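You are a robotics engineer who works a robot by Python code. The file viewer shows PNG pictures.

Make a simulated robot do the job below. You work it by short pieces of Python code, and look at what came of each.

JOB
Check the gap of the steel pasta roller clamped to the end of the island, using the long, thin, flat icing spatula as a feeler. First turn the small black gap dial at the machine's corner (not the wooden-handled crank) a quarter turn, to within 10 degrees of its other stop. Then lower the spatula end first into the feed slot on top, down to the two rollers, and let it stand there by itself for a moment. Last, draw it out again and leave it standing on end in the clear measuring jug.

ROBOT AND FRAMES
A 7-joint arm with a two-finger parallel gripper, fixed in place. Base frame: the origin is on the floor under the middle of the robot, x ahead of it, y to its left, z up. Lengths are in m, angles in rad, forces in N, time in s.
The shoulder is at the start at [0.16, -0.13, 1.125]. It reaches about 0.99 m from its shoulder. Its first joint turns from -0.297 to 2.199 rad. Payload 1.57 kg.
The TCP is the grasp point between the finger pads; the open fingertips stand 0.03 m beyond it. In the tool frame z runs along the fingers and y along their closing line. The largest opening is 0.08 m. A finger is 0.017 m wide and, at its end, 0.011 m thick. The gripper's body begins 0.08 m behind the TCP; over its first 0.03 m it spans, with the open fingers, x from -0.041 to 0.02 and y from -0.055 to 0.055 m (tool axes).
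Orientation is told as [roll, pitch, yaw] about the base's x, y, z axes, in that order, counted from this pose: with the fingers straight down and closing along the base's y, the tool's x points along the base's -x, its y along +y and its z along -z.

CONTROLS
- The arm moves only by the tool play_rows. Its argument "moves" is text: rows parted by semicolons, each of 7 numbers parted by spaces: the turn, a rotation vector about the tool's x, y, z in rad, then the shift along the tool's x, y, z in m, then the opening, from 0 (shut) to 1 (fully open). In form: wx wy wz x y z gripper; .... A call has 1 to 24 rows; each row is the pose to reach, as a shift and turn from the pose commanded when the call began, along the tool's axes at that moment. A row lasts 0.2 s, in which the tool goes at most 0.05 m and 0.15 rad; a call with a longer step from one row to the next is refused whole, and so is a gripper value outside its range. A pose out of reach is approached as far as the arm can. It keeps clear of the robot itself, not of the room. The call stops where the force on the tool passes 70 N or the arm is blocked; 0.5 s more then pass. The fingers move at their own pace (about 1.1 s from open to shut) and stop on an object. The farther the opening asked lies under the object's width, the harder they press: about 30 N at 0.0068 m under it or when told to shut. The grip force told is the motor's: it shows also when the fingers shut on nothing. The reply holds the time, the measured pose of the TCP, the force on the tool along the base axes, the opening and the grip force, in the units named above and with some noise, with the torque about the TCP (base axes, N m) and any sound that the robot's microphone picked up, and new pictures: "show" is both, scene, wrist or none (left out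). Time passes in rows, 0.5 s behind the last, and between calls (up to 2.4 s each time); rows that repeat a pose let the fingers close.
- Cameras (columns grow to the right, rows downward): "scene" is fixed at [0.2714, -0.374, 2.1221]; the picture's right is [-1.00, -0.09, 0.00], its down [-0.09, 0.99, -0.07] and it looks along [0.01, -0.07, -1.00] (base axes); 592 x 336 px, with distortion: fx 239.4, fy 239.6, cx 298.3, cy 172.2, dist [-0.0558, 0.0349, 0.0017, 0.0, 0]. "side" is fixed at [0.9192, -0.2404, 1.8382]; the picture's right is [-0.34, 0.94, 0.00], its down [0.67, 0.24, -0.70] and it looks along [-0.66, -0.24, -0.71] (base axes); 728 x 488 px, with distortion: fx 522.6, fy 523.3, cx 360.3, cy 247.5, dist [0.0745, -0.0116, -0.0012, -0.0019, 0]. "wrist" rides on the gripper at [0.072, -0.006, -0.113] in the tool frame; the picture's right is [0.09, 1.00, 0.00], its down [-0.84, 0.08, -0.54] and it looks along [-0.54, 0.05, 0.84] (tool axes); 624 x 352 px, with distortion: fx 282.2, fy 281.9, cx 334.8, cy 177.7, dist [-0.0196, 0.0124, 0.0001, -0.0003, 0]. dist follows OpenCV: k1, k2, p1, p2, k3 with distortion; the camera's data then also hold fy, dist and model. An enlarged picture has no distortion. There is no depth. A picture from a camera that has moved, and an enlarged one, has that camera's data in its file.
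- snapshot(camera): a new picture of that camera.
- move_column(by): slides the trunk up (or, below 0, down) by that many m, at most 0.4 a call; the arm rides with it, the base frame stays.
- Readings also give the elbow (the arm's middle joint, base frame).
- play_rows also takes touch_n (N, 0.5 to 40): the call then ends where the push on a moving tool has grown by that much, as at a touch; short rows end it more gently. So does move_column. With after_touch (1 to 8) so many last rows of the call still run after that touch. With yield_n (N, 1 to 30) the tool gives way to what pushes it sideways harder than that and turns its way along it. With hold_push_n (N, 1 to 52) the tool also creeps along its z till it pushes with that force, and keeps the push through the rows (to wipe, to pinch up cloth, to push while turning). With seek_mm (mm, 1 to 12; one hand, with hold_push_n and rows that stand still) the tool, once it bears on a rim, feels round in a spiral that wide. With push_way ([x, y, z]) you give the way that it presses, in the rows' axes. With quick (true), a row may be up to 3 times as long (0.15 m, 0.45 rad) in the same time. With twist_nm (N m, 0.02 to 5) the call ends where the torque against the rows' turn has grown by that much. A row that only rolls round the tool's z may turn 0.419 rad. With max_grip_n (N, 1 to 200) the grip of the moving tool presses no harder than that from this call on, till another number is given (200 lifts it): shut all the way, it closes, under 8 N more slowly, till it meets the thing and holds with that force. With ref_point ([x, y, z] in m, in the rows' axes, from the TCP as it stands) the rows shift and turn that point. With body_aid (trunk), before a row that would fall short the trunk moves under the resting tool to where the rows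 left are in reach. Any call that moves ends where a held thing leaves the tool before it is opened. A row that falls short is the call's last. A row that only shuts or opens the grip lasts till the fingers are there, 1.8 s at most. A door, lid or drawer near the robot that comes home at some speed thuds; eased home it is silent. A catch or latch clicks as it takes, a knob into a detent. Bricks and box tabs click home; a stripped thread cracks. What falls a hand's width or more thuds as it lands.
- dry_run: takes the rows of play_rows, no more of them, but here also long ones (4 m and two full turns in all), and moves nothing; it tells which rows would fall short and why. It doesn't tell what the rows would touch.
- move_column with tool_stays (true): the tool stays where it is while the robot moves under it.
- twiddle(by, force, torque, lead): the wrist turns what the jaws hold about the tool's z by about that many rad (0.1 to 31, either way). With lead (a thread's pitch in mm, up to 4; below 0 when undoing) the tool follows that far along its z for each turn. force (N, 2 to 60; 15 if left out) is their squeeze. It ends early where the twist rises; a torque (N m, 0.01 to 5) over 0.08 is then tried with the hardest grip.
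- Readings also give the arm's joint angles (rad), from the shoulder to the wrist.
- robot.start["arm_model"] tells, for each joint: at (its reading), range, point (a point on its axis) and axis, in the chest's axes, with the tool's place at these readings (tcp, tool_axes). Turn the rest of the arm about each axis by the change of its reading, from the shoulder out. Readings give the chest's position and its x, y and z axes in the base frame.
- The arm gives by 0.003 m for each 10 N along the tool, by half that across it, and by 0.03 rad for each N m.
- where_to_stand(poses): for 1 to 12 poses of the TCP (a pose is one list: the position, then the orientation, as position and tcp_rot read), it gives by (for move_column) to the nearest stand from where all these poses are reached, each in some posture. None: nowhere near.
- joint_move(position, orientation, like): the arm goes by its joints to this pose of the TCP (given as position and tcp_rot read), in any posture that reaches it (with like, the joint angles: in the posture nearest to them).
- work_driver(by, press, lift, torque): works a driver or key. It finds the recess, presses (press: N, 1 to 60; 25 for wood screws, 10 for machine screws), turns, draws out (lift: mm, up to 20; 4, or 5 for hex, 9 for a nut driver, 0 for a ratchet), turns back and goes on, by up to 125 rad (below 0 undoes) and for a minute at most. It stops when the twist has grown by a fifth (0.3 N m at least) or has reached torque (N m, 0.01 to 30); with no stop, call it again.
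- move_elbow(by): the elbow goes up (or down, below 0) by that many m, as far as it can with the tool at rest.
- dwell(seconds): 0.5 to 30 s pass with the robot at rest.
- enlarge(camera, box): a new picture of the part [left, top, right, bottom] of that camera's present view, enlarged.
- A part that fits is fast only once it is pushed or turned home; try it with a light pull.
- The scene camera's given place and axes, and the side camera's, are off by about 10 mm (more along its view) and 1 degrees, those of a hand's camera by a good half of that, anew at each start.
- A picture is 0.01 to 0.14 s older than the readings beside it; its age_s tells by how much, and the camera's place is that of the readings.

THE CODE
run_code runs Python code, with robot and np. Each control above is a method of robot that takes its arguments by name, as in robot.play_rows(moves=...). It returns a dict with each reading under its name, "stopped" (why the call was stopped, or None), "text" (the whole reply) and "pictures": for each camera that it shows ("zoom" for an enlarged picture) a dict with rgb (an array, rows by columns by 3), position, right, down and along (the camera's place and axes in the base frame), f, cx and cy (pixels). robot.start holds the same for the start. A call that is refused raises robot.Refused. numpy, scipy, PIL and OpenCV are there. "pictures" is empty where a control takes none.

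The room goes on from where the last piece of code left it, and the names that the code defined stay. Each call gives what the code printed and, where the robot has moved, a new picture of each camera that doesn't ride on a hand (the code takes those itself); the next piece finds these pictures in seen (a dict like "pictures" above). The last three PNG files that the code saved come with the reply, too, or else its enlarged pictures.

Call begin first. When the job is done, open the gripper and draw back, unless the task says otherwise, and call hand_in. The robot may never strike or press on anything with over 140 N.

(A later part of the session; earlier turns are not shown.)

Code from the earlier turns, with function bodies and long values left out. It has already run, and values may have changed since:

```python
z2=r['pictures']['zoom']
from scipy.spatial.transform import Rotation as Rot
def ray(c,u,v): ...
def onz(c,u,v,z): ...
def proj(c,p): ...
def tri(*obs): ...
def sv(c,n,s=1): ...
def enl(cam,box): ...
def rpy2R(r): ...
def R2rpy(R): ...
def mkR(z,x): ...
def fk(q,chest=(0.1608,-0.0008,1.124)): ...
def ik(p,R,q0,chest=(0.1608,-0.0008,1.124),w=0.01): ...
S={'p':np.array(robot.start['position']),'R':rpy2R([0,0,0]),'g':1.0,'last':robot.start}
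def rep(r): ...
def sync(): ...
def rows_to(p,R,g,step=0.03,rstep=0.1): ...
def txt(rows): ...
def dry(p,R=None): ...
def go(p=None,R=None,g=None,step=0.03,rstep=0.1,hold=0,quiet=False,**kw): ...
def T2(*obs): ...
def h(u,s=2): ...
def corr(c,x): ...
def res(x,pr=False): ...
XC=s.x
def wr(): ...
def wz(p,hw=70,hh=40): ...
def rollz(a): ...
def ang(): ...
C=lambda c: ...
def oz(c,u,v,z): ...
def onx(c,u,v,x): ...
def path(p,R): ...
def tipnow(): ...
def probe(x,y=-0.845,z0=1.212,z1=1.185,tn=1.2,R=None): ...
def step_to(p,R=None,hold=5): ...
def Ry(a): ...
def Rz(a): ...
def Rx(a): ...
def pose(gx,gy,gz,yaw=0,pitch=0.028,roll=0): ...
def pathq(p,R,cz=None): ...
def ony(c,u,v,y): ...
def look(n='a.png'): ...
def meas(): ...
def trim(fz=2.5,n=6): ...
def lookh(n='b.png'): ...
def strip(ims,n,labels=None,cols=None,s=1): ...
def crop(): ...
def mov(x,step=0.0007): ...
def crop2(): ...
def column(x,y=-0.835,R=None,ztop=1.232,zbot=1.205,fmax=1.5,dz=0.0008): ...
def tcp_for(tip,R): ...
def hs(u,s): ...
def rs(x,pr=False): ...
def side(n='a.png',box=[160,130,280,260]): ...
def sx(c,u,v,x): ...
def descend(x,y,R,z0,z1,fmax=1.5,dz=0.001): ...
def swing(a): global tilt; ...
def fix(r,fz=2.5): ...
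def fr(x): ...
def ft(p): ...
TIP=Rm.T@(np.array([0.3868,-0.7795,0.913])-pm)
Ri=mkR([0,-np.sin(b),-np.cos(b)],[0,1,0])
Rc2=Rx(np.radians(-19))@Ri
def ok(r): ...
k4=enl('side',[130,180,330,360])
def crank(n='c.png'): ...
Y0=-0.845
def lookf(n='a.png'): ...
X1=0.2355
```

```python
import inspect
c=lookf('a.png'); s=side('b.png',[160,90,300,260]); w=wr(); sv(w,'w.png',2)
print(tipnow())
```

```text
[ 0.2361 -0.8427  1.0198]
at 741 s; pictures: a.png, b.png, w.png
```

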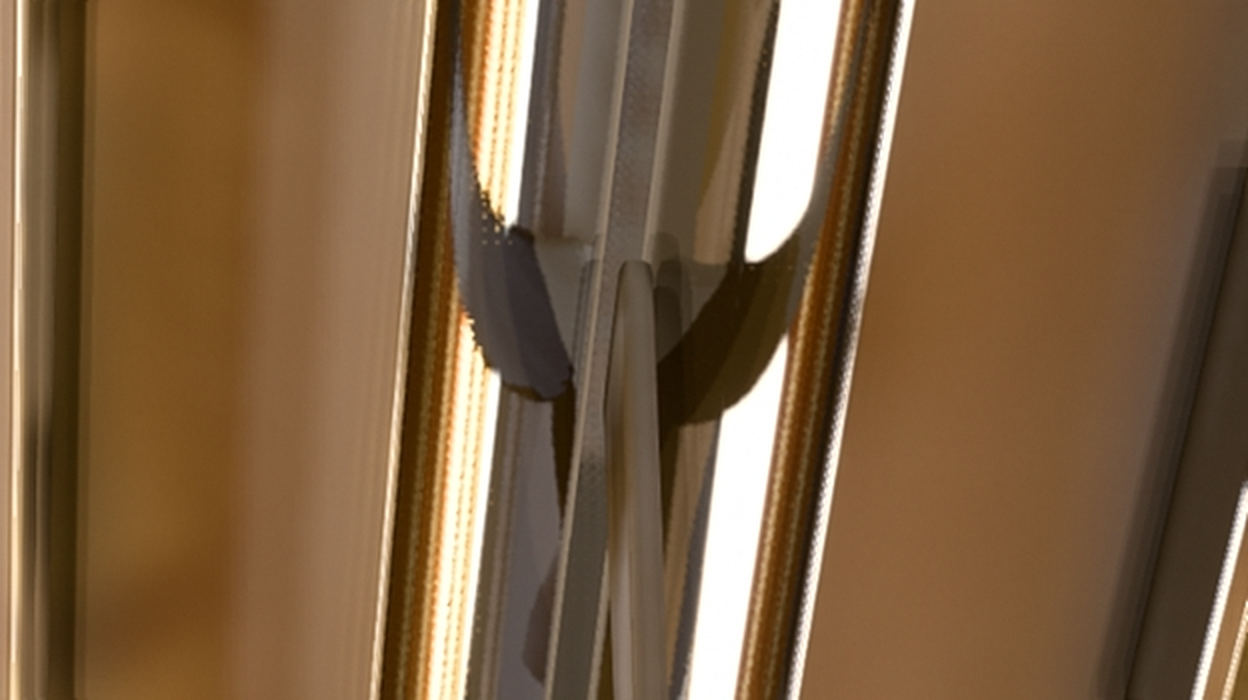

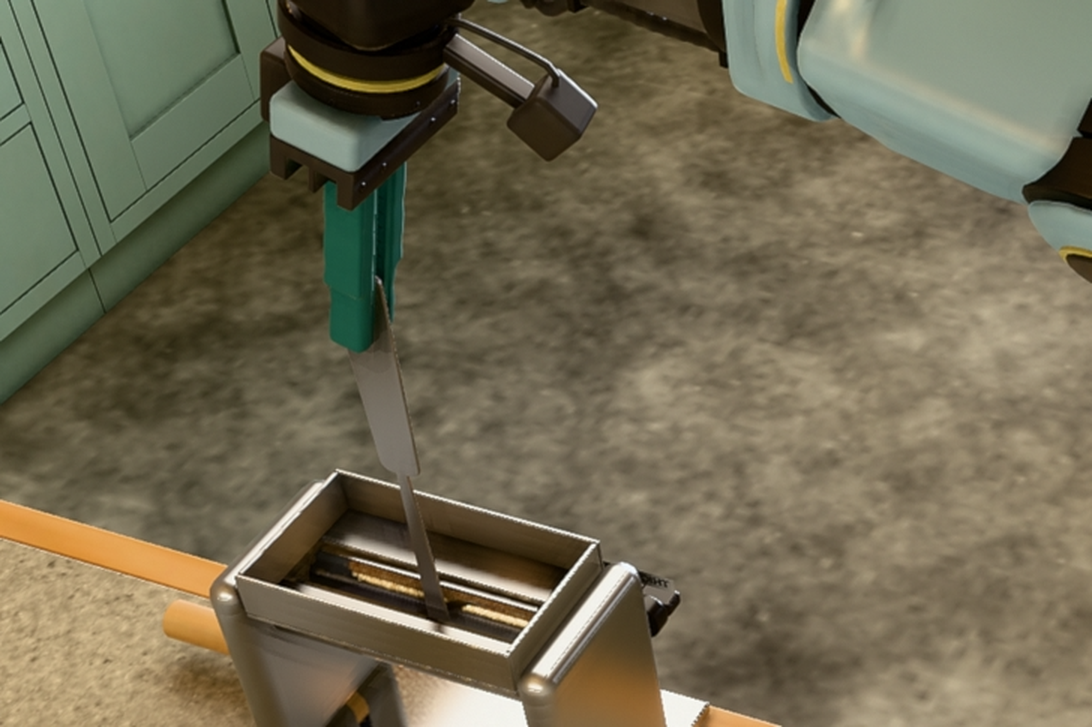

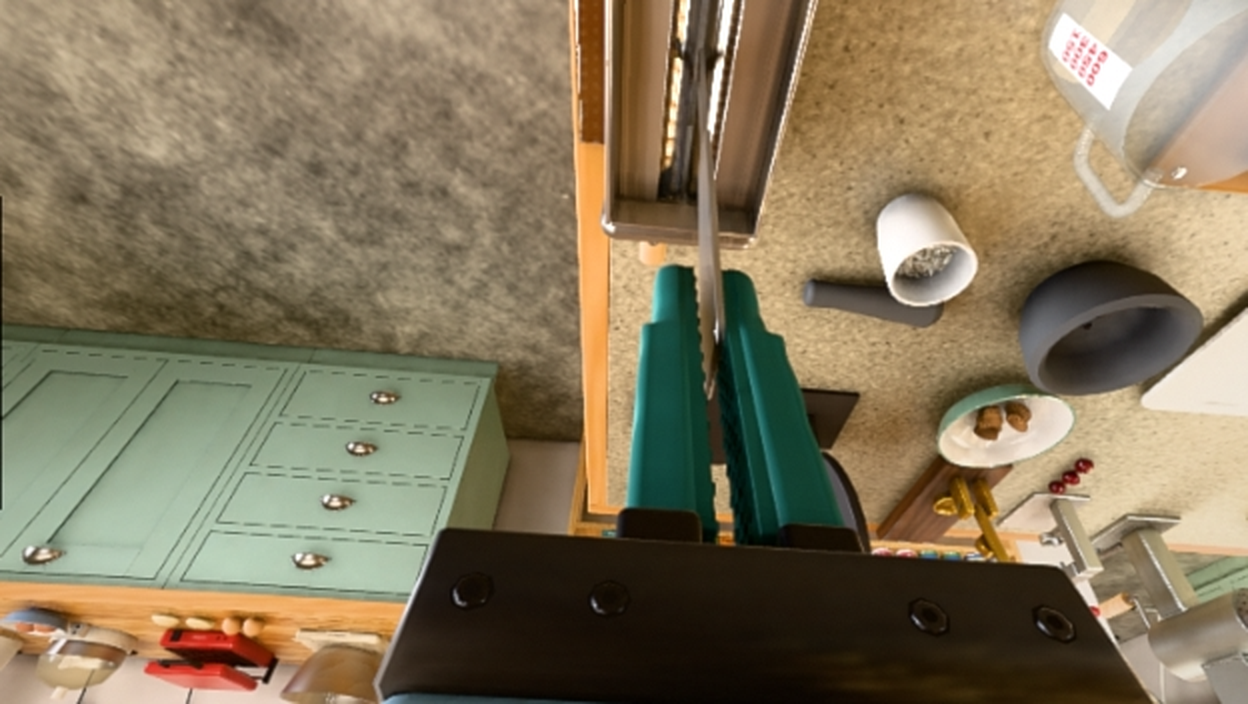

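```python
r=go(tcp_for([X1,Y0,1.026],Ri),Ri,step=0.003,hold=2,quiet=True); print(tipnow(),r['mean force'])
X1=0.2343
r=go(tcp_for([X1,Y0,1.025],Ri),Ri,step=0.003,hold=3,quiet=True); print(tipnow(),r['mean force'])
c=lookf('a.png')
```

```text
[ 0.2338 -0.8437  1.0272] [-0.21, 0.08, -0.4]
[ 0.2327 -0.843   1.0258] [-0.14, -0.02, -0.54]
at 743 s; pictures: scene, side, a.png
```

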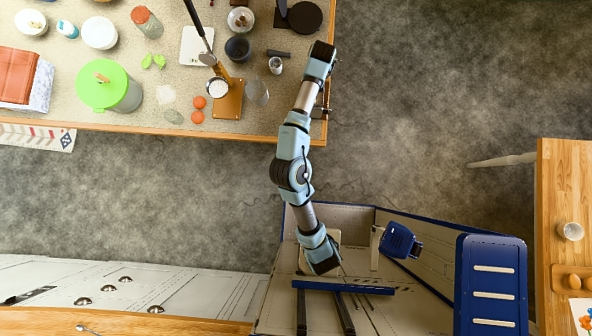

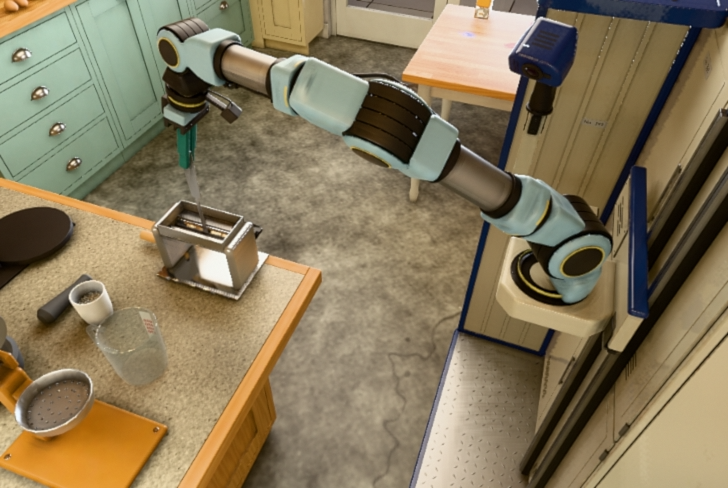

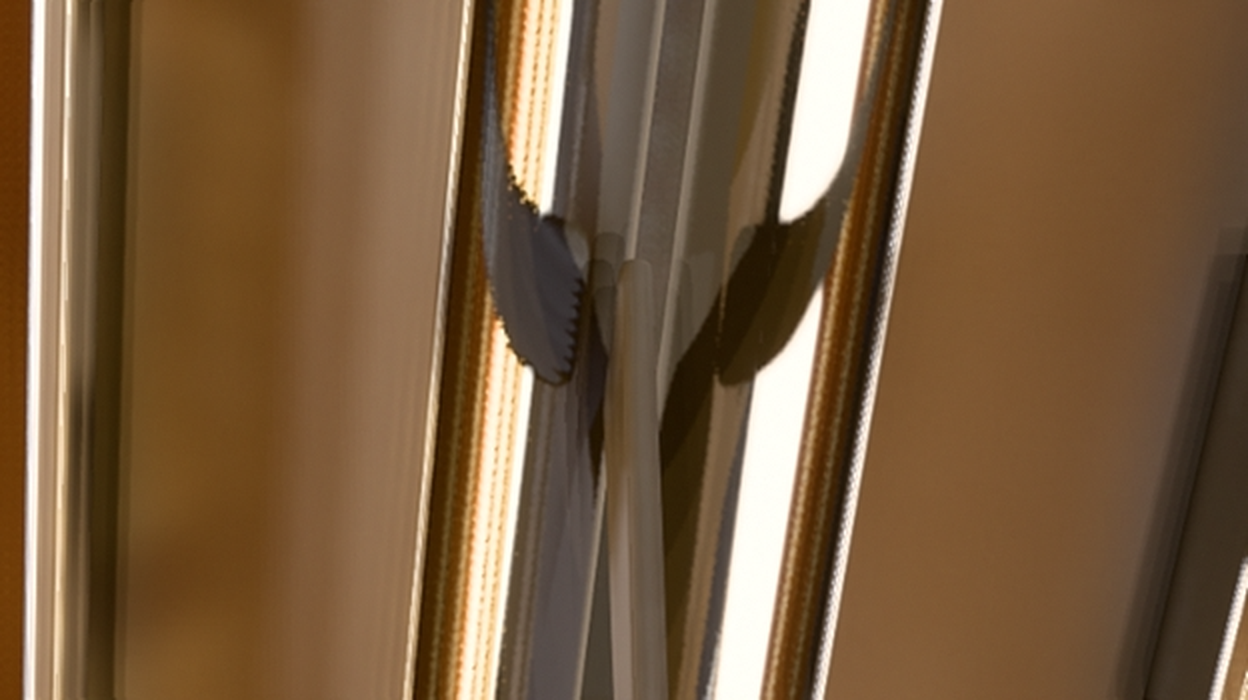

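```python
def tipm(n=2):
    P=[]
    for i in range(n):
        d=robot.dwell(seconds=0.5);S['last']=d;P.append(tipnow())
    return np.mean(P,0),d['mean force'] if 'mean force' in d else d['ft_force']
xc=0.2352
for z in [1.025,1.024,1.023,1.022,1.021,1.020]:
    r=go(tcp_for([xc,Y0,z],Ri),Ri,step=0.002,hold=2,quiet=True)
    t=tipnow();print(round(xc,4),z,t,r['mean force'])
    if r['mean force'][2]>1.0: break
    xc+=0.5*(0.2346-t[0])
c=lookf('a.png')
```

```text
0.2352 1.025 [ 0.2336 -0.8443  1.0251] [0.13, 0.41, -0.54]
0.2357 1.024 [ 0.2346 -0.8436  1.0243] [0.08, -0.14, -0.48]
0.2357 1.023 [ 0.2333 -0.8423  1.0234] [0.03, -0.07, -0.64]
0.2364 1.022 [ 0.2349 -0.8445  1.0226] [-0.35, 0.3, -0.12]
0.2362 1.021 [ 0.2355 -0.8447  1.0232] [-0.08, -0.16, -0.18]
0.2358 1.02 [ 0.2341 -0.8441  1.0221] [0.13, 0.13, -0.35]
at 747 s; pictures: scene, side, a.png
```

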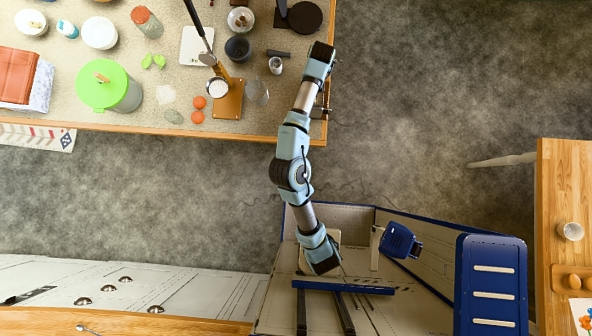

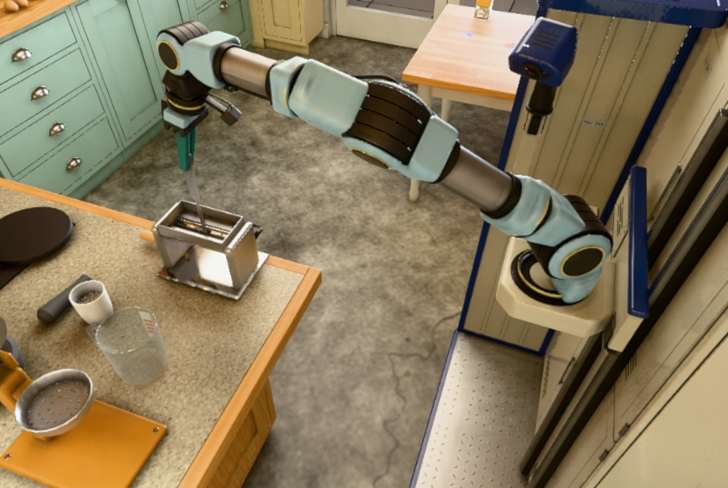

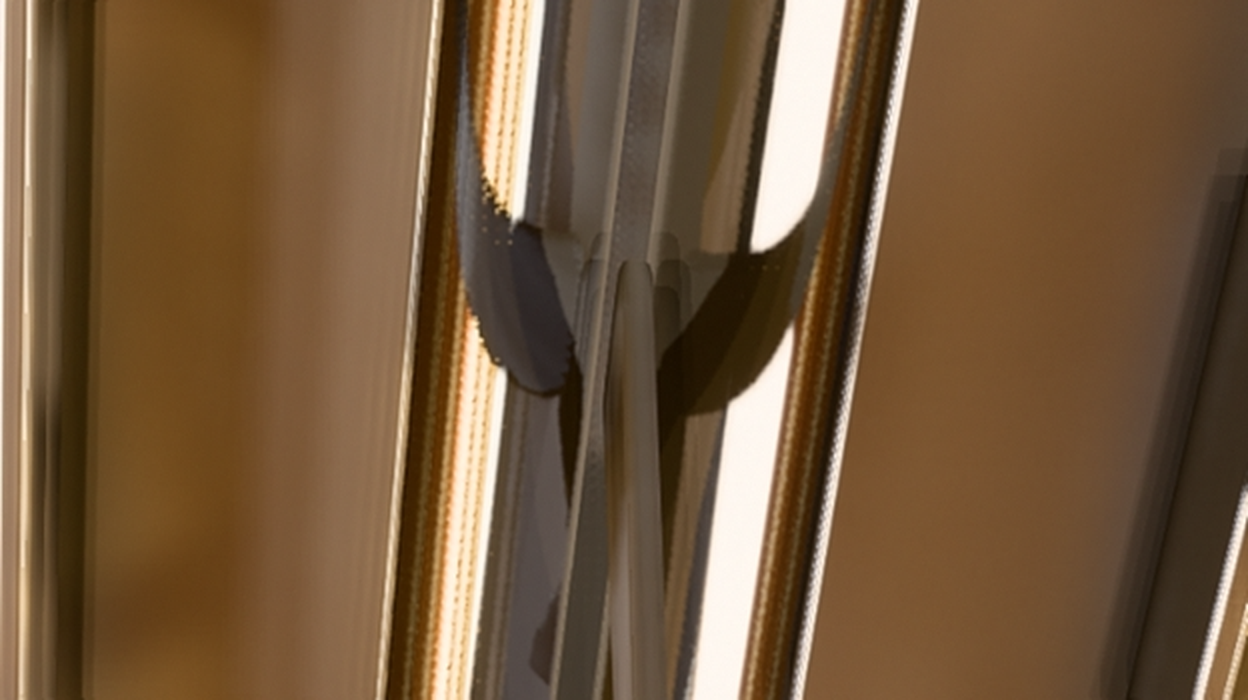

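```python
xc=0.2353
for z in [1.020,1.019,1.018,1.017,1.016,1.015,1.014]:
    r=go(tcp_for([xc,Y0,z],Ri),Ri,step=0.002,hold=2,quiet=True)
    t=tipnow();print(round(xc,4),z,t,r['mean force'],r['torque'])
    if r['mean force'][2]>2.0: break
c=lookf('a.png')
```

```text
0.2353 1.02 [ 0.234 -0.844  1.022] [0.59, -0.14, -0.26] [-0.04, -0.08, -0.05]
0.2353 1.019 [ 0.2346 -0.8435  1.0196] [0.46, 0.18, -0.28] [0.01, -0.08, -0.01]
0.2353 1.018 [ 0.2347 -0.8435  1.0193] [-0.24, 0.49, 2.37] [0.08, -0.04, 0.01]
at 750 s; pictures: scene, side, a.png
```

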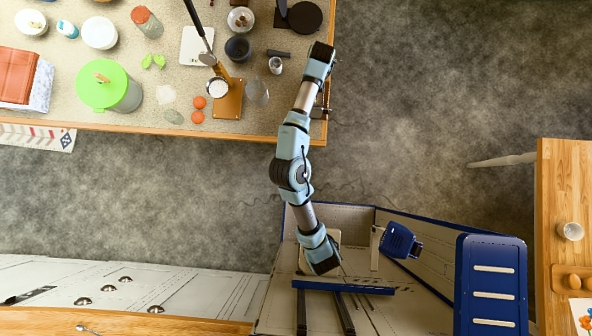

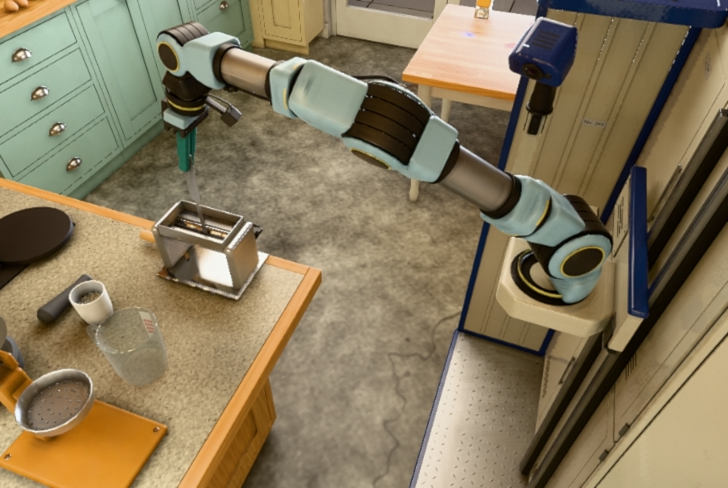

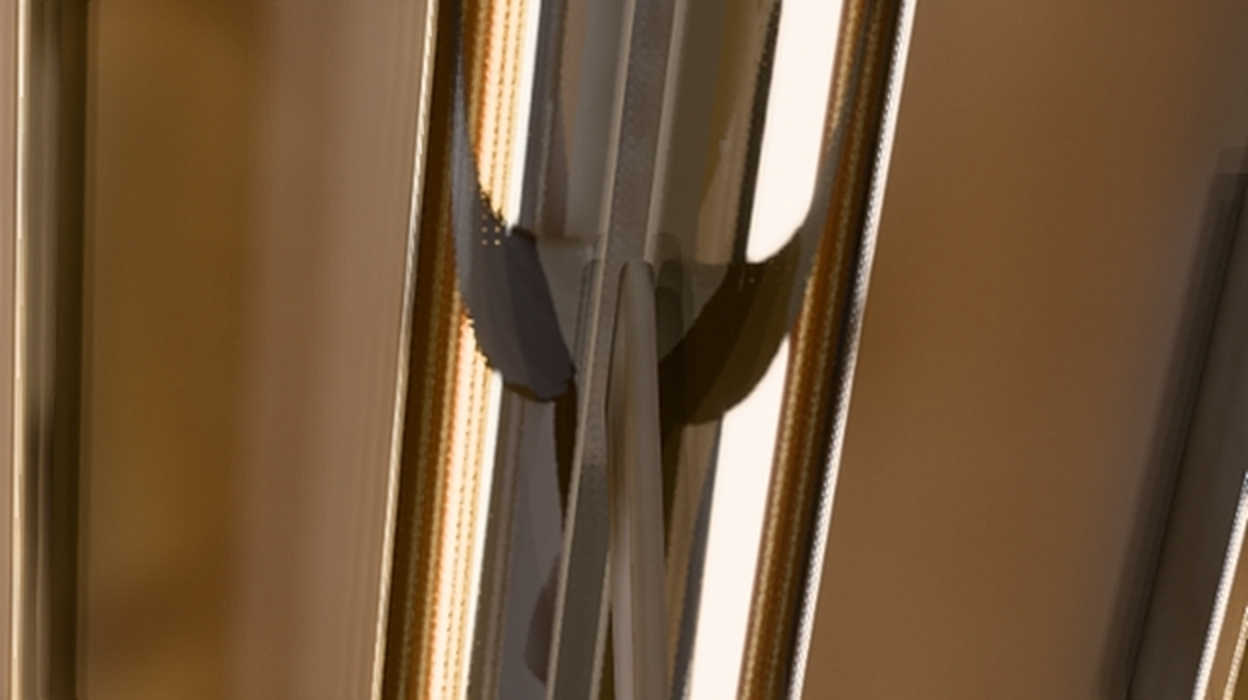

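```python
r=go(tcp_for([xc,Y0,1.021],Ri),Ri,step=0.002,hold=2,quiet=True)
xc=0.2342
for z in [1.021,1.020,1.019,1.018,1.017,1.016,1.015,1.014]:
    r=go(tcp_for([xc,Y0,z],Ri),Ri,step=0.002,hold=2,quiet=True)
    t=tipnow();print(round(xc,4),z,t,r['mean force'],r['torque'])
    if z==1.021: c0=lookf('b.png')
    if r['mean force'][2]>2.0: break
c=lookf('a.png')
```

```text
0.2342 1.021 [ 0.2342 -0.8445  1.021 ] [0.35, -0.17, 0.18] [-0.03, -0.14, 0.02]
0.2342 1.02 [ 0.2346 -0.8433  1.0195] [1.3, -0.09, -0.56] [0.06, -0.19, -0.04]
0.2342 1.019 [ 0.2343 -0.8431  1.0192] [1.36, -0.36, 0.92] [0.0, -0.25, -0.03]
0.2342 1.018 [ 0.2345 -0.843   1.019 ] [0.77, -0.21, 2.12] [-0.09, -0.16, 0.0]
at 753 s; pictures: scene, side, b.png, a.png
```

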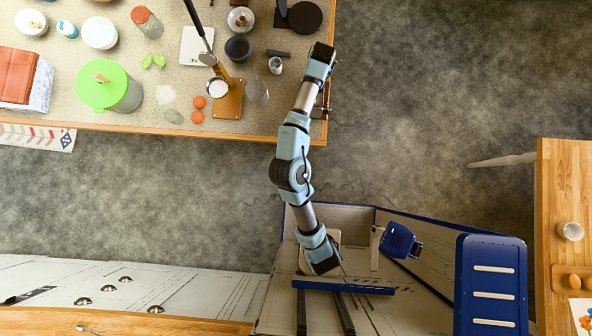

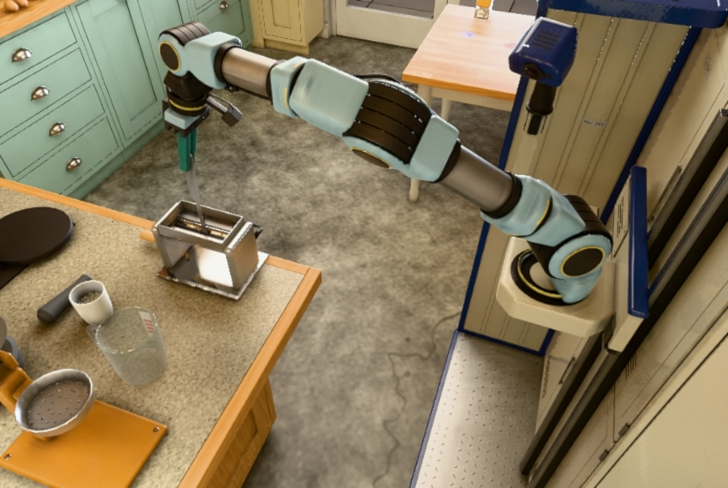

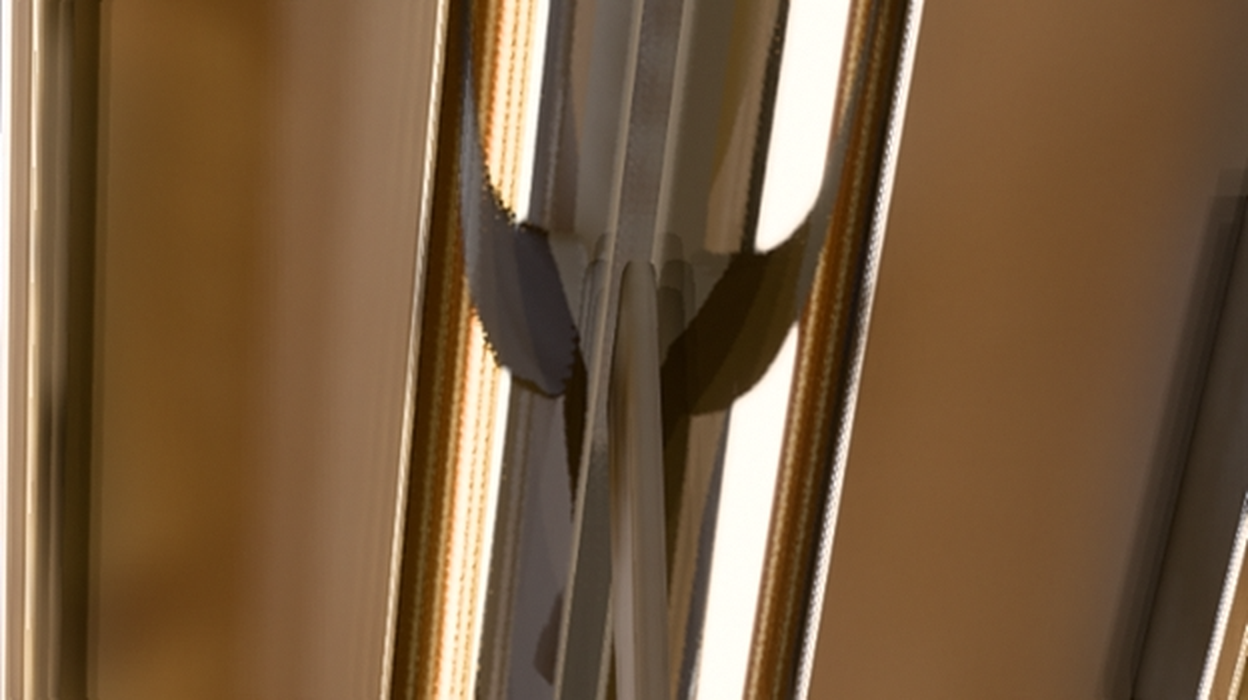

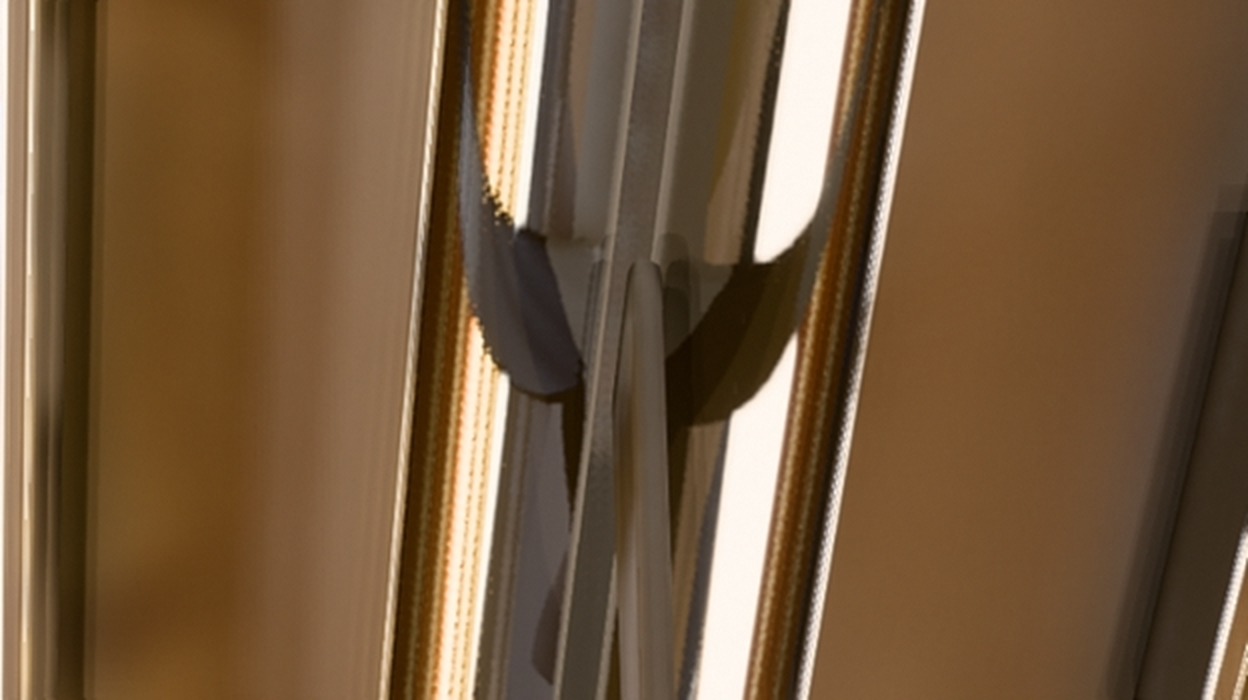

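```python
def probe(R,x=0.235,y=Y0,z0=1.024,zmin=1.008,fmax=2.0,verbose=False):
    r=go(tcp_for([x,y,z0],R),R,step=0.003,rstep=0.03,hold=2,quiet=True)
    out=[]
    for z in np.arange(z0-0.001,zmin,-0.001):
        r=go(tcp_for([x,y,z],R),R,step=0.002,hold=3,quiet=True)
        F=np.array(r['mean force']);t=tipnow();out.append((x,z,*t,*F))
        if verbose: print(round(x,4),round(z,4),t,F)
        if abs(F[0]-0.1)>0.5: x+=np.clip(0.0006*(F[0]-0.1),-0.0008,0.0008)
        if F[2]>fmax: break
    return np.array(out)
res={}
for a in [6,-6]:
    R=Rot.from_euler('z',a,degrees=True).as_matrix()@Ri
    go(tcp_for([0.235,Y0,1.027],S['R']),step=0.003,quiet=True)
    go(tcp_for([0.235,Y0,1.027],R),R,step=0.003,rstep=0.03,quiet=True)
    o=probe(R);res[a]=o;print(a);print(np.round(o[-4:],4))
    lookf('a.png' if a>0 else 'b.png')
go(tcp_for([0.235,Y0,1.027],S['R']),step=0.003,quiet=True)
```

```text
6
[[ 0.235   1.023   0.2343 -0.8433  1.0232  0.12    0.06   -0.21  ]
 [ 0.235   1.022   0.2335 -0.8428  1.0218 -0.07   -0.08    0.77  ]
 [ 0.235   1.021   0.2347 -0.8423  1.0206  0.32   -0.2     1.77  ]
 [ 0.235   1.02    0.234  -0.8419  1.0205  0.34    0.4     4.18  ]]
-6
[[ 0.235   1.023   0.2358 -0.8425  1.0232 -0.08   -0.23   -0.19  ]
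 [ 0.235   1.022   0.2339 -0.8438  1.0217 -0.5    -0.06   -0.29  ]
 [ 0.2346  1.021   0.2357 -0.8424  1.0218  0.18    0.62    2.24  ]]
at 767 s; pictures: scene, side, a.png, b.png
```

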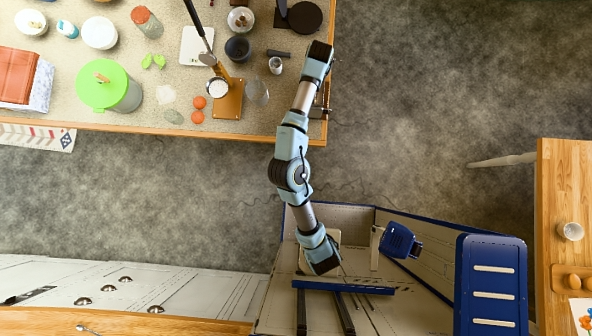

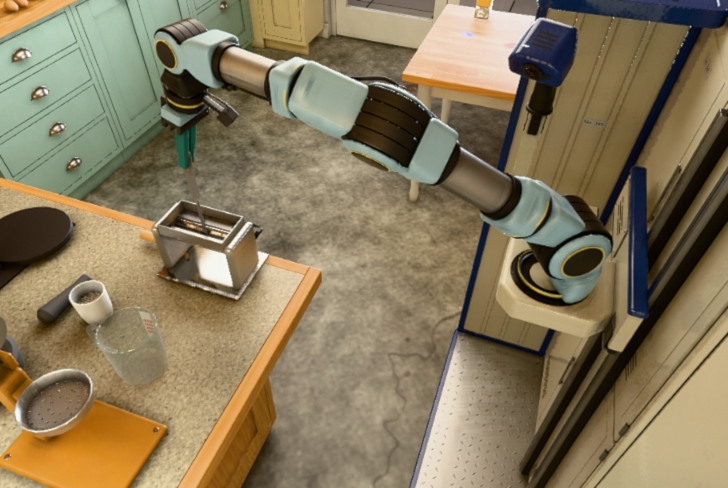

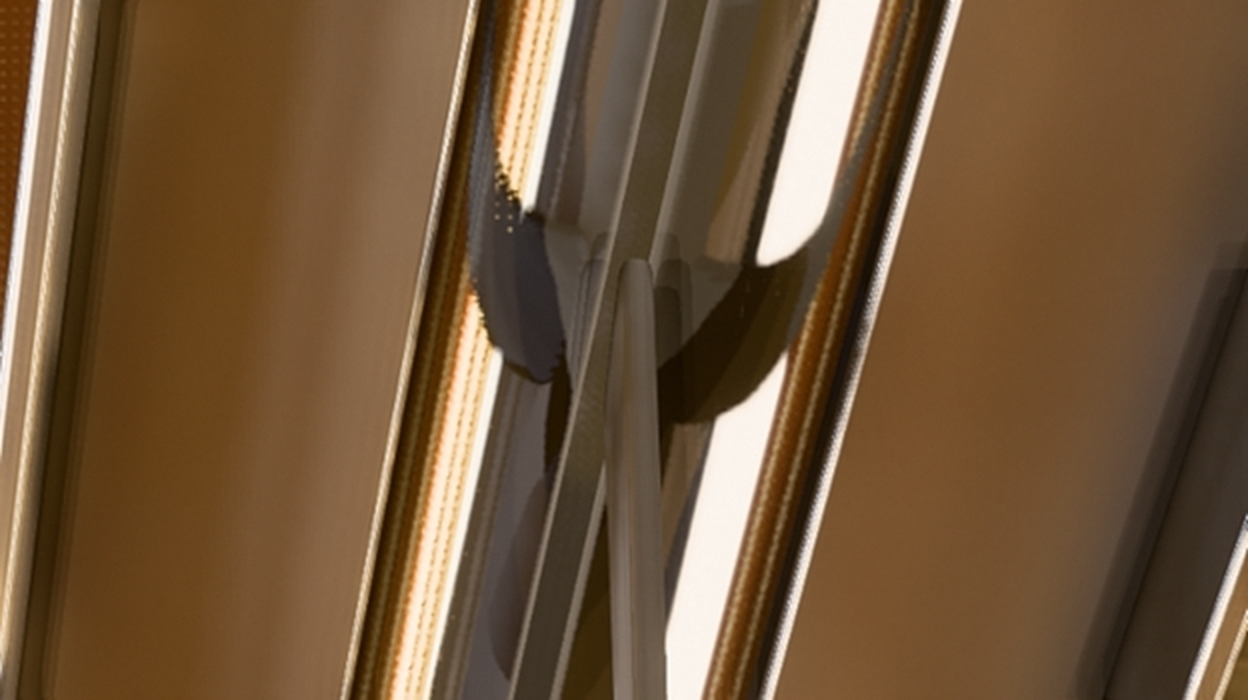

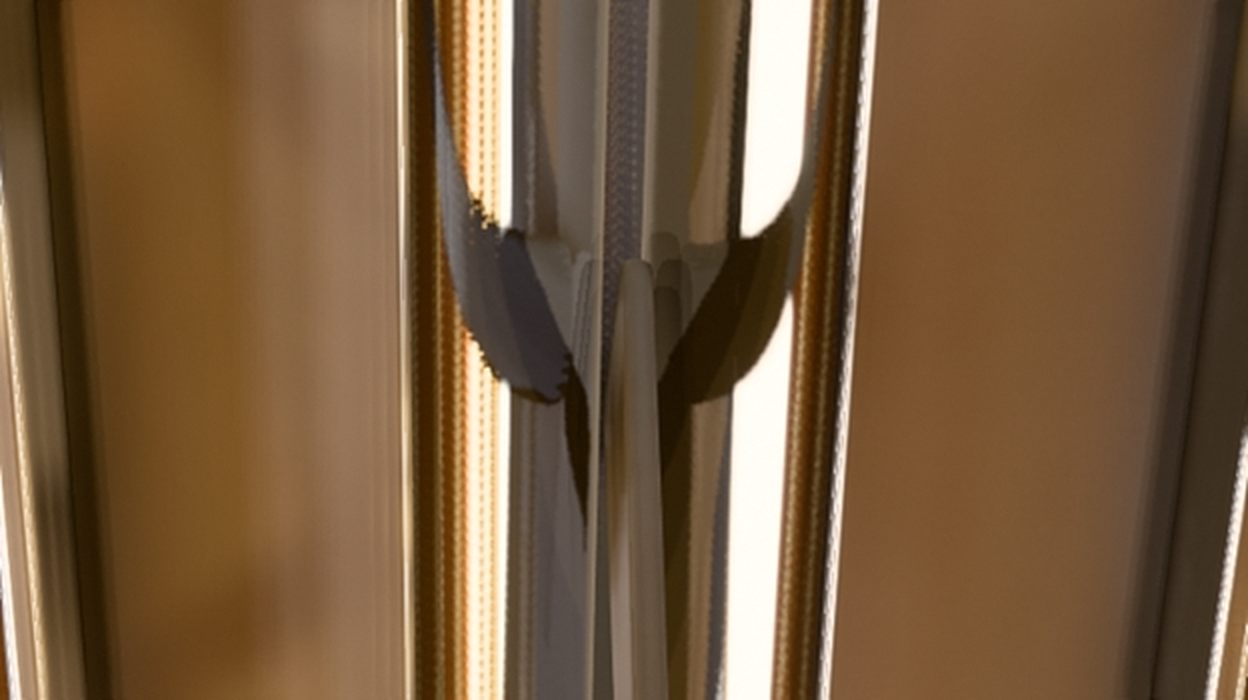

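```python
Ry17=Rz(np.radians(1.7))@Ri
go(tcp_for([0.235,Y0,1.027],Ry17),Ry17,step=0.003,rstep=0.03,quiet=True)
o=probe(Ry17,fmax=3.5,verbose=True)
c=lookf('a.png')
```

```text
0.235 1.023 [ 0.2355 -0.8415  1.0227] [-0.23 -0.18 -0.24]
0.235 1.022 [ 0.2348 -0.841   1.0219] [-0.05 -0.18 -0.64]
0.235 1.021 [ 0.2342 -0.8429  1.0205] [ 0.68  0.25 -0.36]
0.2353 1.02 [ 0.2349 -0.8424  1.0203] [ 0.17  0.4  -0.03]
0.2353 1.019 [ 0.2353 -0.8424  1.0201] [ 0.26 -0.13  2.33]
0.2353 1.018 [ 0.2349 -0.8422  1.0204] [-0.01 -0.21  4.93]
at 774 s; pictures: scene, side, a.png
```

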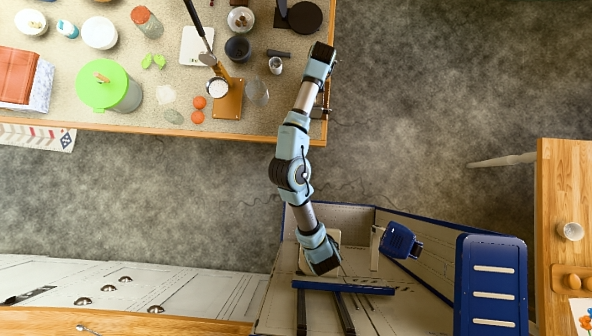

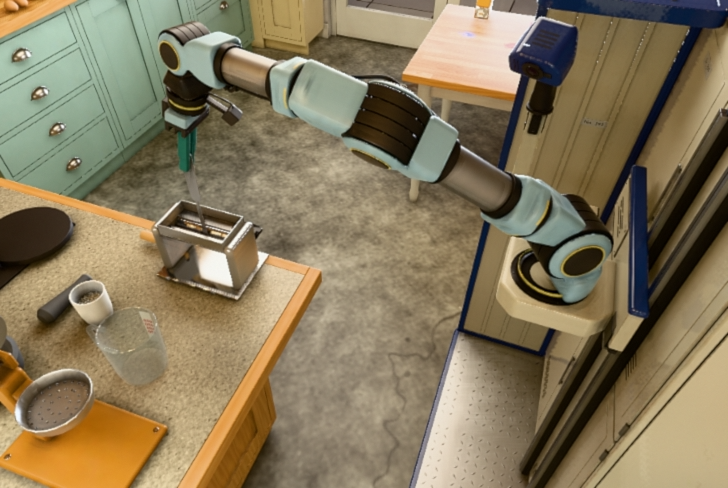

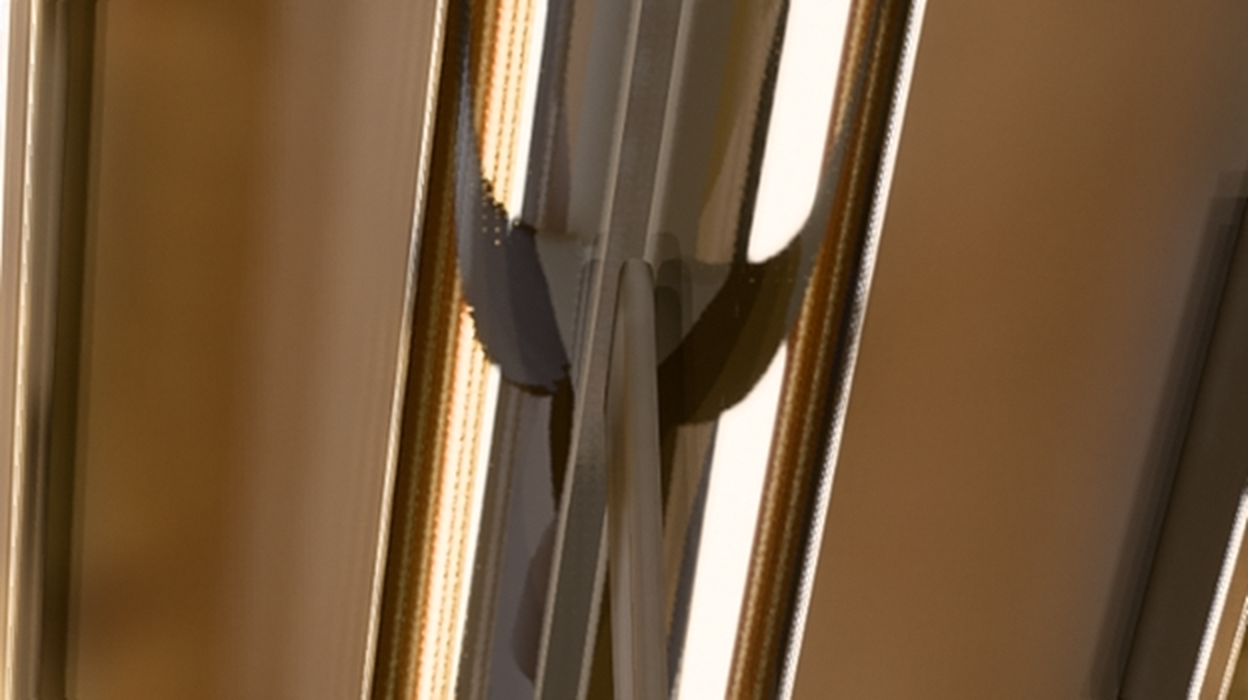

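```python
r=go(tcp_for([0.235,Y0,1.024],Ry17),Ry17,step=0.002,hold=2,quiet=True)
R0=Rz(np.radians(0.7))@Ri
r=go(tcp_for([0.235,Y0,1.024],R0),R0,step=0.002,hold=2,quiet=True)
d=robot.dwell(seconds=3);F0=np.array(d['ft_force'] if 'mean force' not in d else d['mean force']);T0=np.array(d['torque']);print(F0,T0)
o=probe(R0,fmax=1.2);print(np.round(o[-2:],4))
x,z=o[-1,0],o[-1,1]
for dy in [0,-0.001,-0.002,-0.003,-0.004,-0.005,-0.006]:
    r=go(tcp_for([x,Y0+dy,z],R0),R0,step=0.002,hold=8,quiet=True)
    print(dy,tipnow(),np.round(np.array(r['mean force'])-F0,2),np.round(np.array(r['torque'])-T0,2))
c=lookf('a.png')
```

```text
[ 0.15 -0.05 -0.09] [ 0.   -0.02  0.  ]
[[ 0.235   1.021   0.2307 -0.8955  1.0289  0.6     0.05   -0.18  ]
 [ 0.235   1.02    0.2309 -0.8954  1.0287  0.56    0.16    2.07  ]]
0 [ 0.2306 -0.8958  1.0288] [0.37 0.44 2.64] [ 0.05 -0.12 -0.01]
-0.001 [ 0.2316 -0.8969  1.0271] [0.34 0.64 2.64] [ 0.08 -0.05 -0.04]
-0.002 [ 0.233  -0.896   1.0278] [-0.1   1.11  2.77] [ 0.17 -0.04  0.  ]
-0.003 [ 0.2332 -0.8944  1.0282] [0.22 1.2  3.18] [ 0.25 -0.05  0.  ]
-0.004 [ 0.2326 -0.8965  1.0265] [0.03 1.21 3.51] [ 0.27 -0.05 -0.01]
-0.005 [ 0.2328 -0.8993  1.0276] [0.04 1.24 3.64] [0.19 0.03 0.  ]
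-0.006 [ 0.2327 -0.9011  1.028 ] [-0.02  0.77  1.38] [ 0.14 -0.1   0.02]
at 797 s; pictures: scene, side, a.png
```

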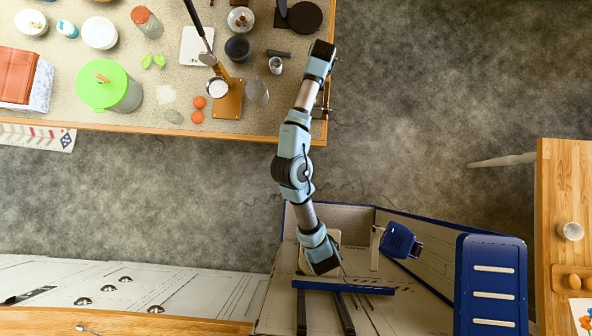

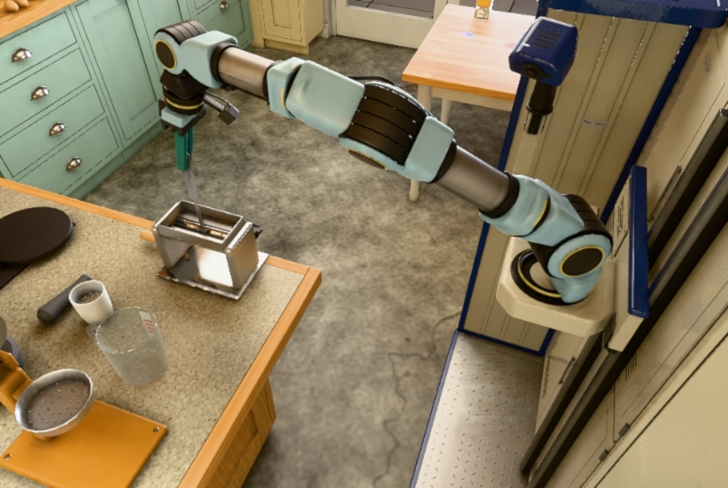

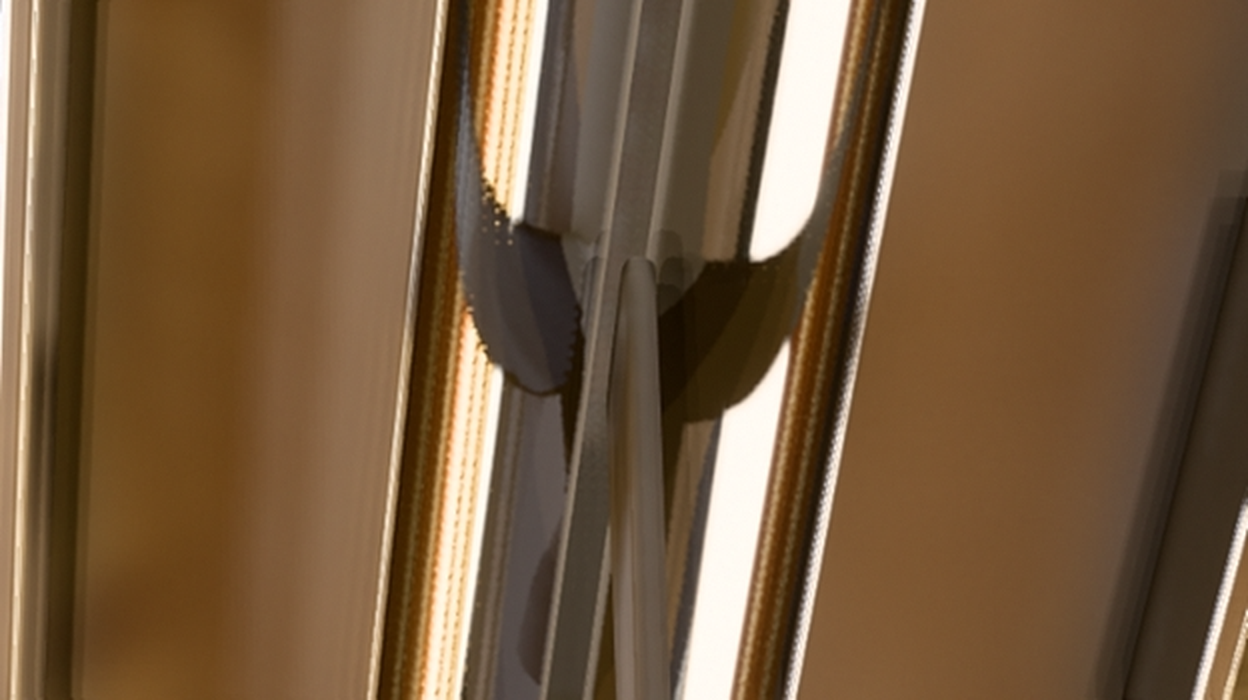

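```python
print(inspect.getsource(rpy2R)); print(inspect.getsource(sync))
Rn=R0.copy()
R0=np.diag([-1.,1,-1])
print(tipnow(), S['p']+S['R']@TIP)
import re
# which helpers use F0/T0 as globals
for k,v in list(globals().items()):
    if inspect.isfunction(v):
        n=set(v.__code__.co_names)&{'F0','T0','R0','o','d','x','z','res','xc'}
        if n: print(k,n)
```

```text
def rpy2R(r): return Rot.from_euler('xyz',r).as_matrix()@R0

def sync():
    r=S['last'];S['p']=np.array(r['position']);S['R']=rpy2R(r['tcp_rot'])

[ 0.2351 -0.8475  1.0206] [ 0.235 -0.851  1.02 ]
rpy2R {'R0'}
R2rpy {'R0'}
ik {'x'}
at 797 s; pictures: none, as the robot has not moved
```

```python
r=go(tcp_for([0.235,-0.845,1.024],Rn),Rn,step=0.003,hold=2,quiet=True)
r=go(tcp_for([0.235,-0.835,1.024],Rn),Rn,step=0.003,hold=2,quiet=True)
ob=probe(Rn,y=-0.835,fmax=1.2);print(np.round(ob[-2:],4))
xx,zz=ob[-1,0],ob[-1,1]
for y in [-0.838,-0.841,-0.844,-0.847]:
    r=go(tcp_for([xx,y,zz],Rn),Rn,step=0.004,hold=0,quiet=True)
    print(y,r['time'],tipnow(),r['ft_force'],r['torque'])
for i in range(5):
    dd=robot.dwell(seconds=1.0);S['last']=dd
    print(dd['time'],tipnow(),dd['ft_force'],dd.get('mean force'),dd['torque'])
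c=lookf('a.png')
```

```text
[[ 0.235   1.021   0.2346 -0.8305  1.021   0.28    0.19   -0.18  ]
 [ 0.235   1.02    0.2347 -0.8309  1.0196  0.52   -0.11    2.12  ]]
-0.838 804.3 [ 0.2345 -0.8307  1.0193] [0.2, 1.9, 2.5] [0.2, -0.04, 0.0]
-0.841 805.2 [ 0.2361 -0.8369  1.0203] [-1.3, 1.3, 4.1] [0.19, -0.01, -0.02]
-0.844 805.6 [ 0.2353 -0.8373  1.021 ] [0.6, 1.8, 2.9] [0.27, -0.02, -0.01]
-0.847 806.3 [ 0.2348 -0.8426  1.0191] [0.7, 1.4, 2.9] [0.17, -0.01, -0.02]
807.3 [ 0.2347 -0.8426  1.0191] [0.0, 1.0, 2.6] [0.04, 0.99, 2.72] [0.15, -0.04, -0.03]
808.3 [ 0.2347 -0.8427  1.0191] [-0.4, 0.5, 3.3] [0.19, 0.84, 2.44] [0.18, -0.02, 0.0]
809.3 [ 0.2347 -0.8427  1.0191] [0.0, 0.8, 2.4] [0.01, 0.61, 2.54] [0.23, -0.02, 0.0]
810.3 [ 0.2347 -0.8427  1.0191] [-0.1, 0.9, 2.4] [0.26, 1.0, 2.47] [0.18, -0.01, 0.04]
811.3 [ 0.2347 -0.8427  1.0191] [0.7, 0.7, 1.8] [-0.06, 1.11, 2.46] [0.15, -0.01, 0.0]
at 811 s; pictures: scene, side, a.png
```

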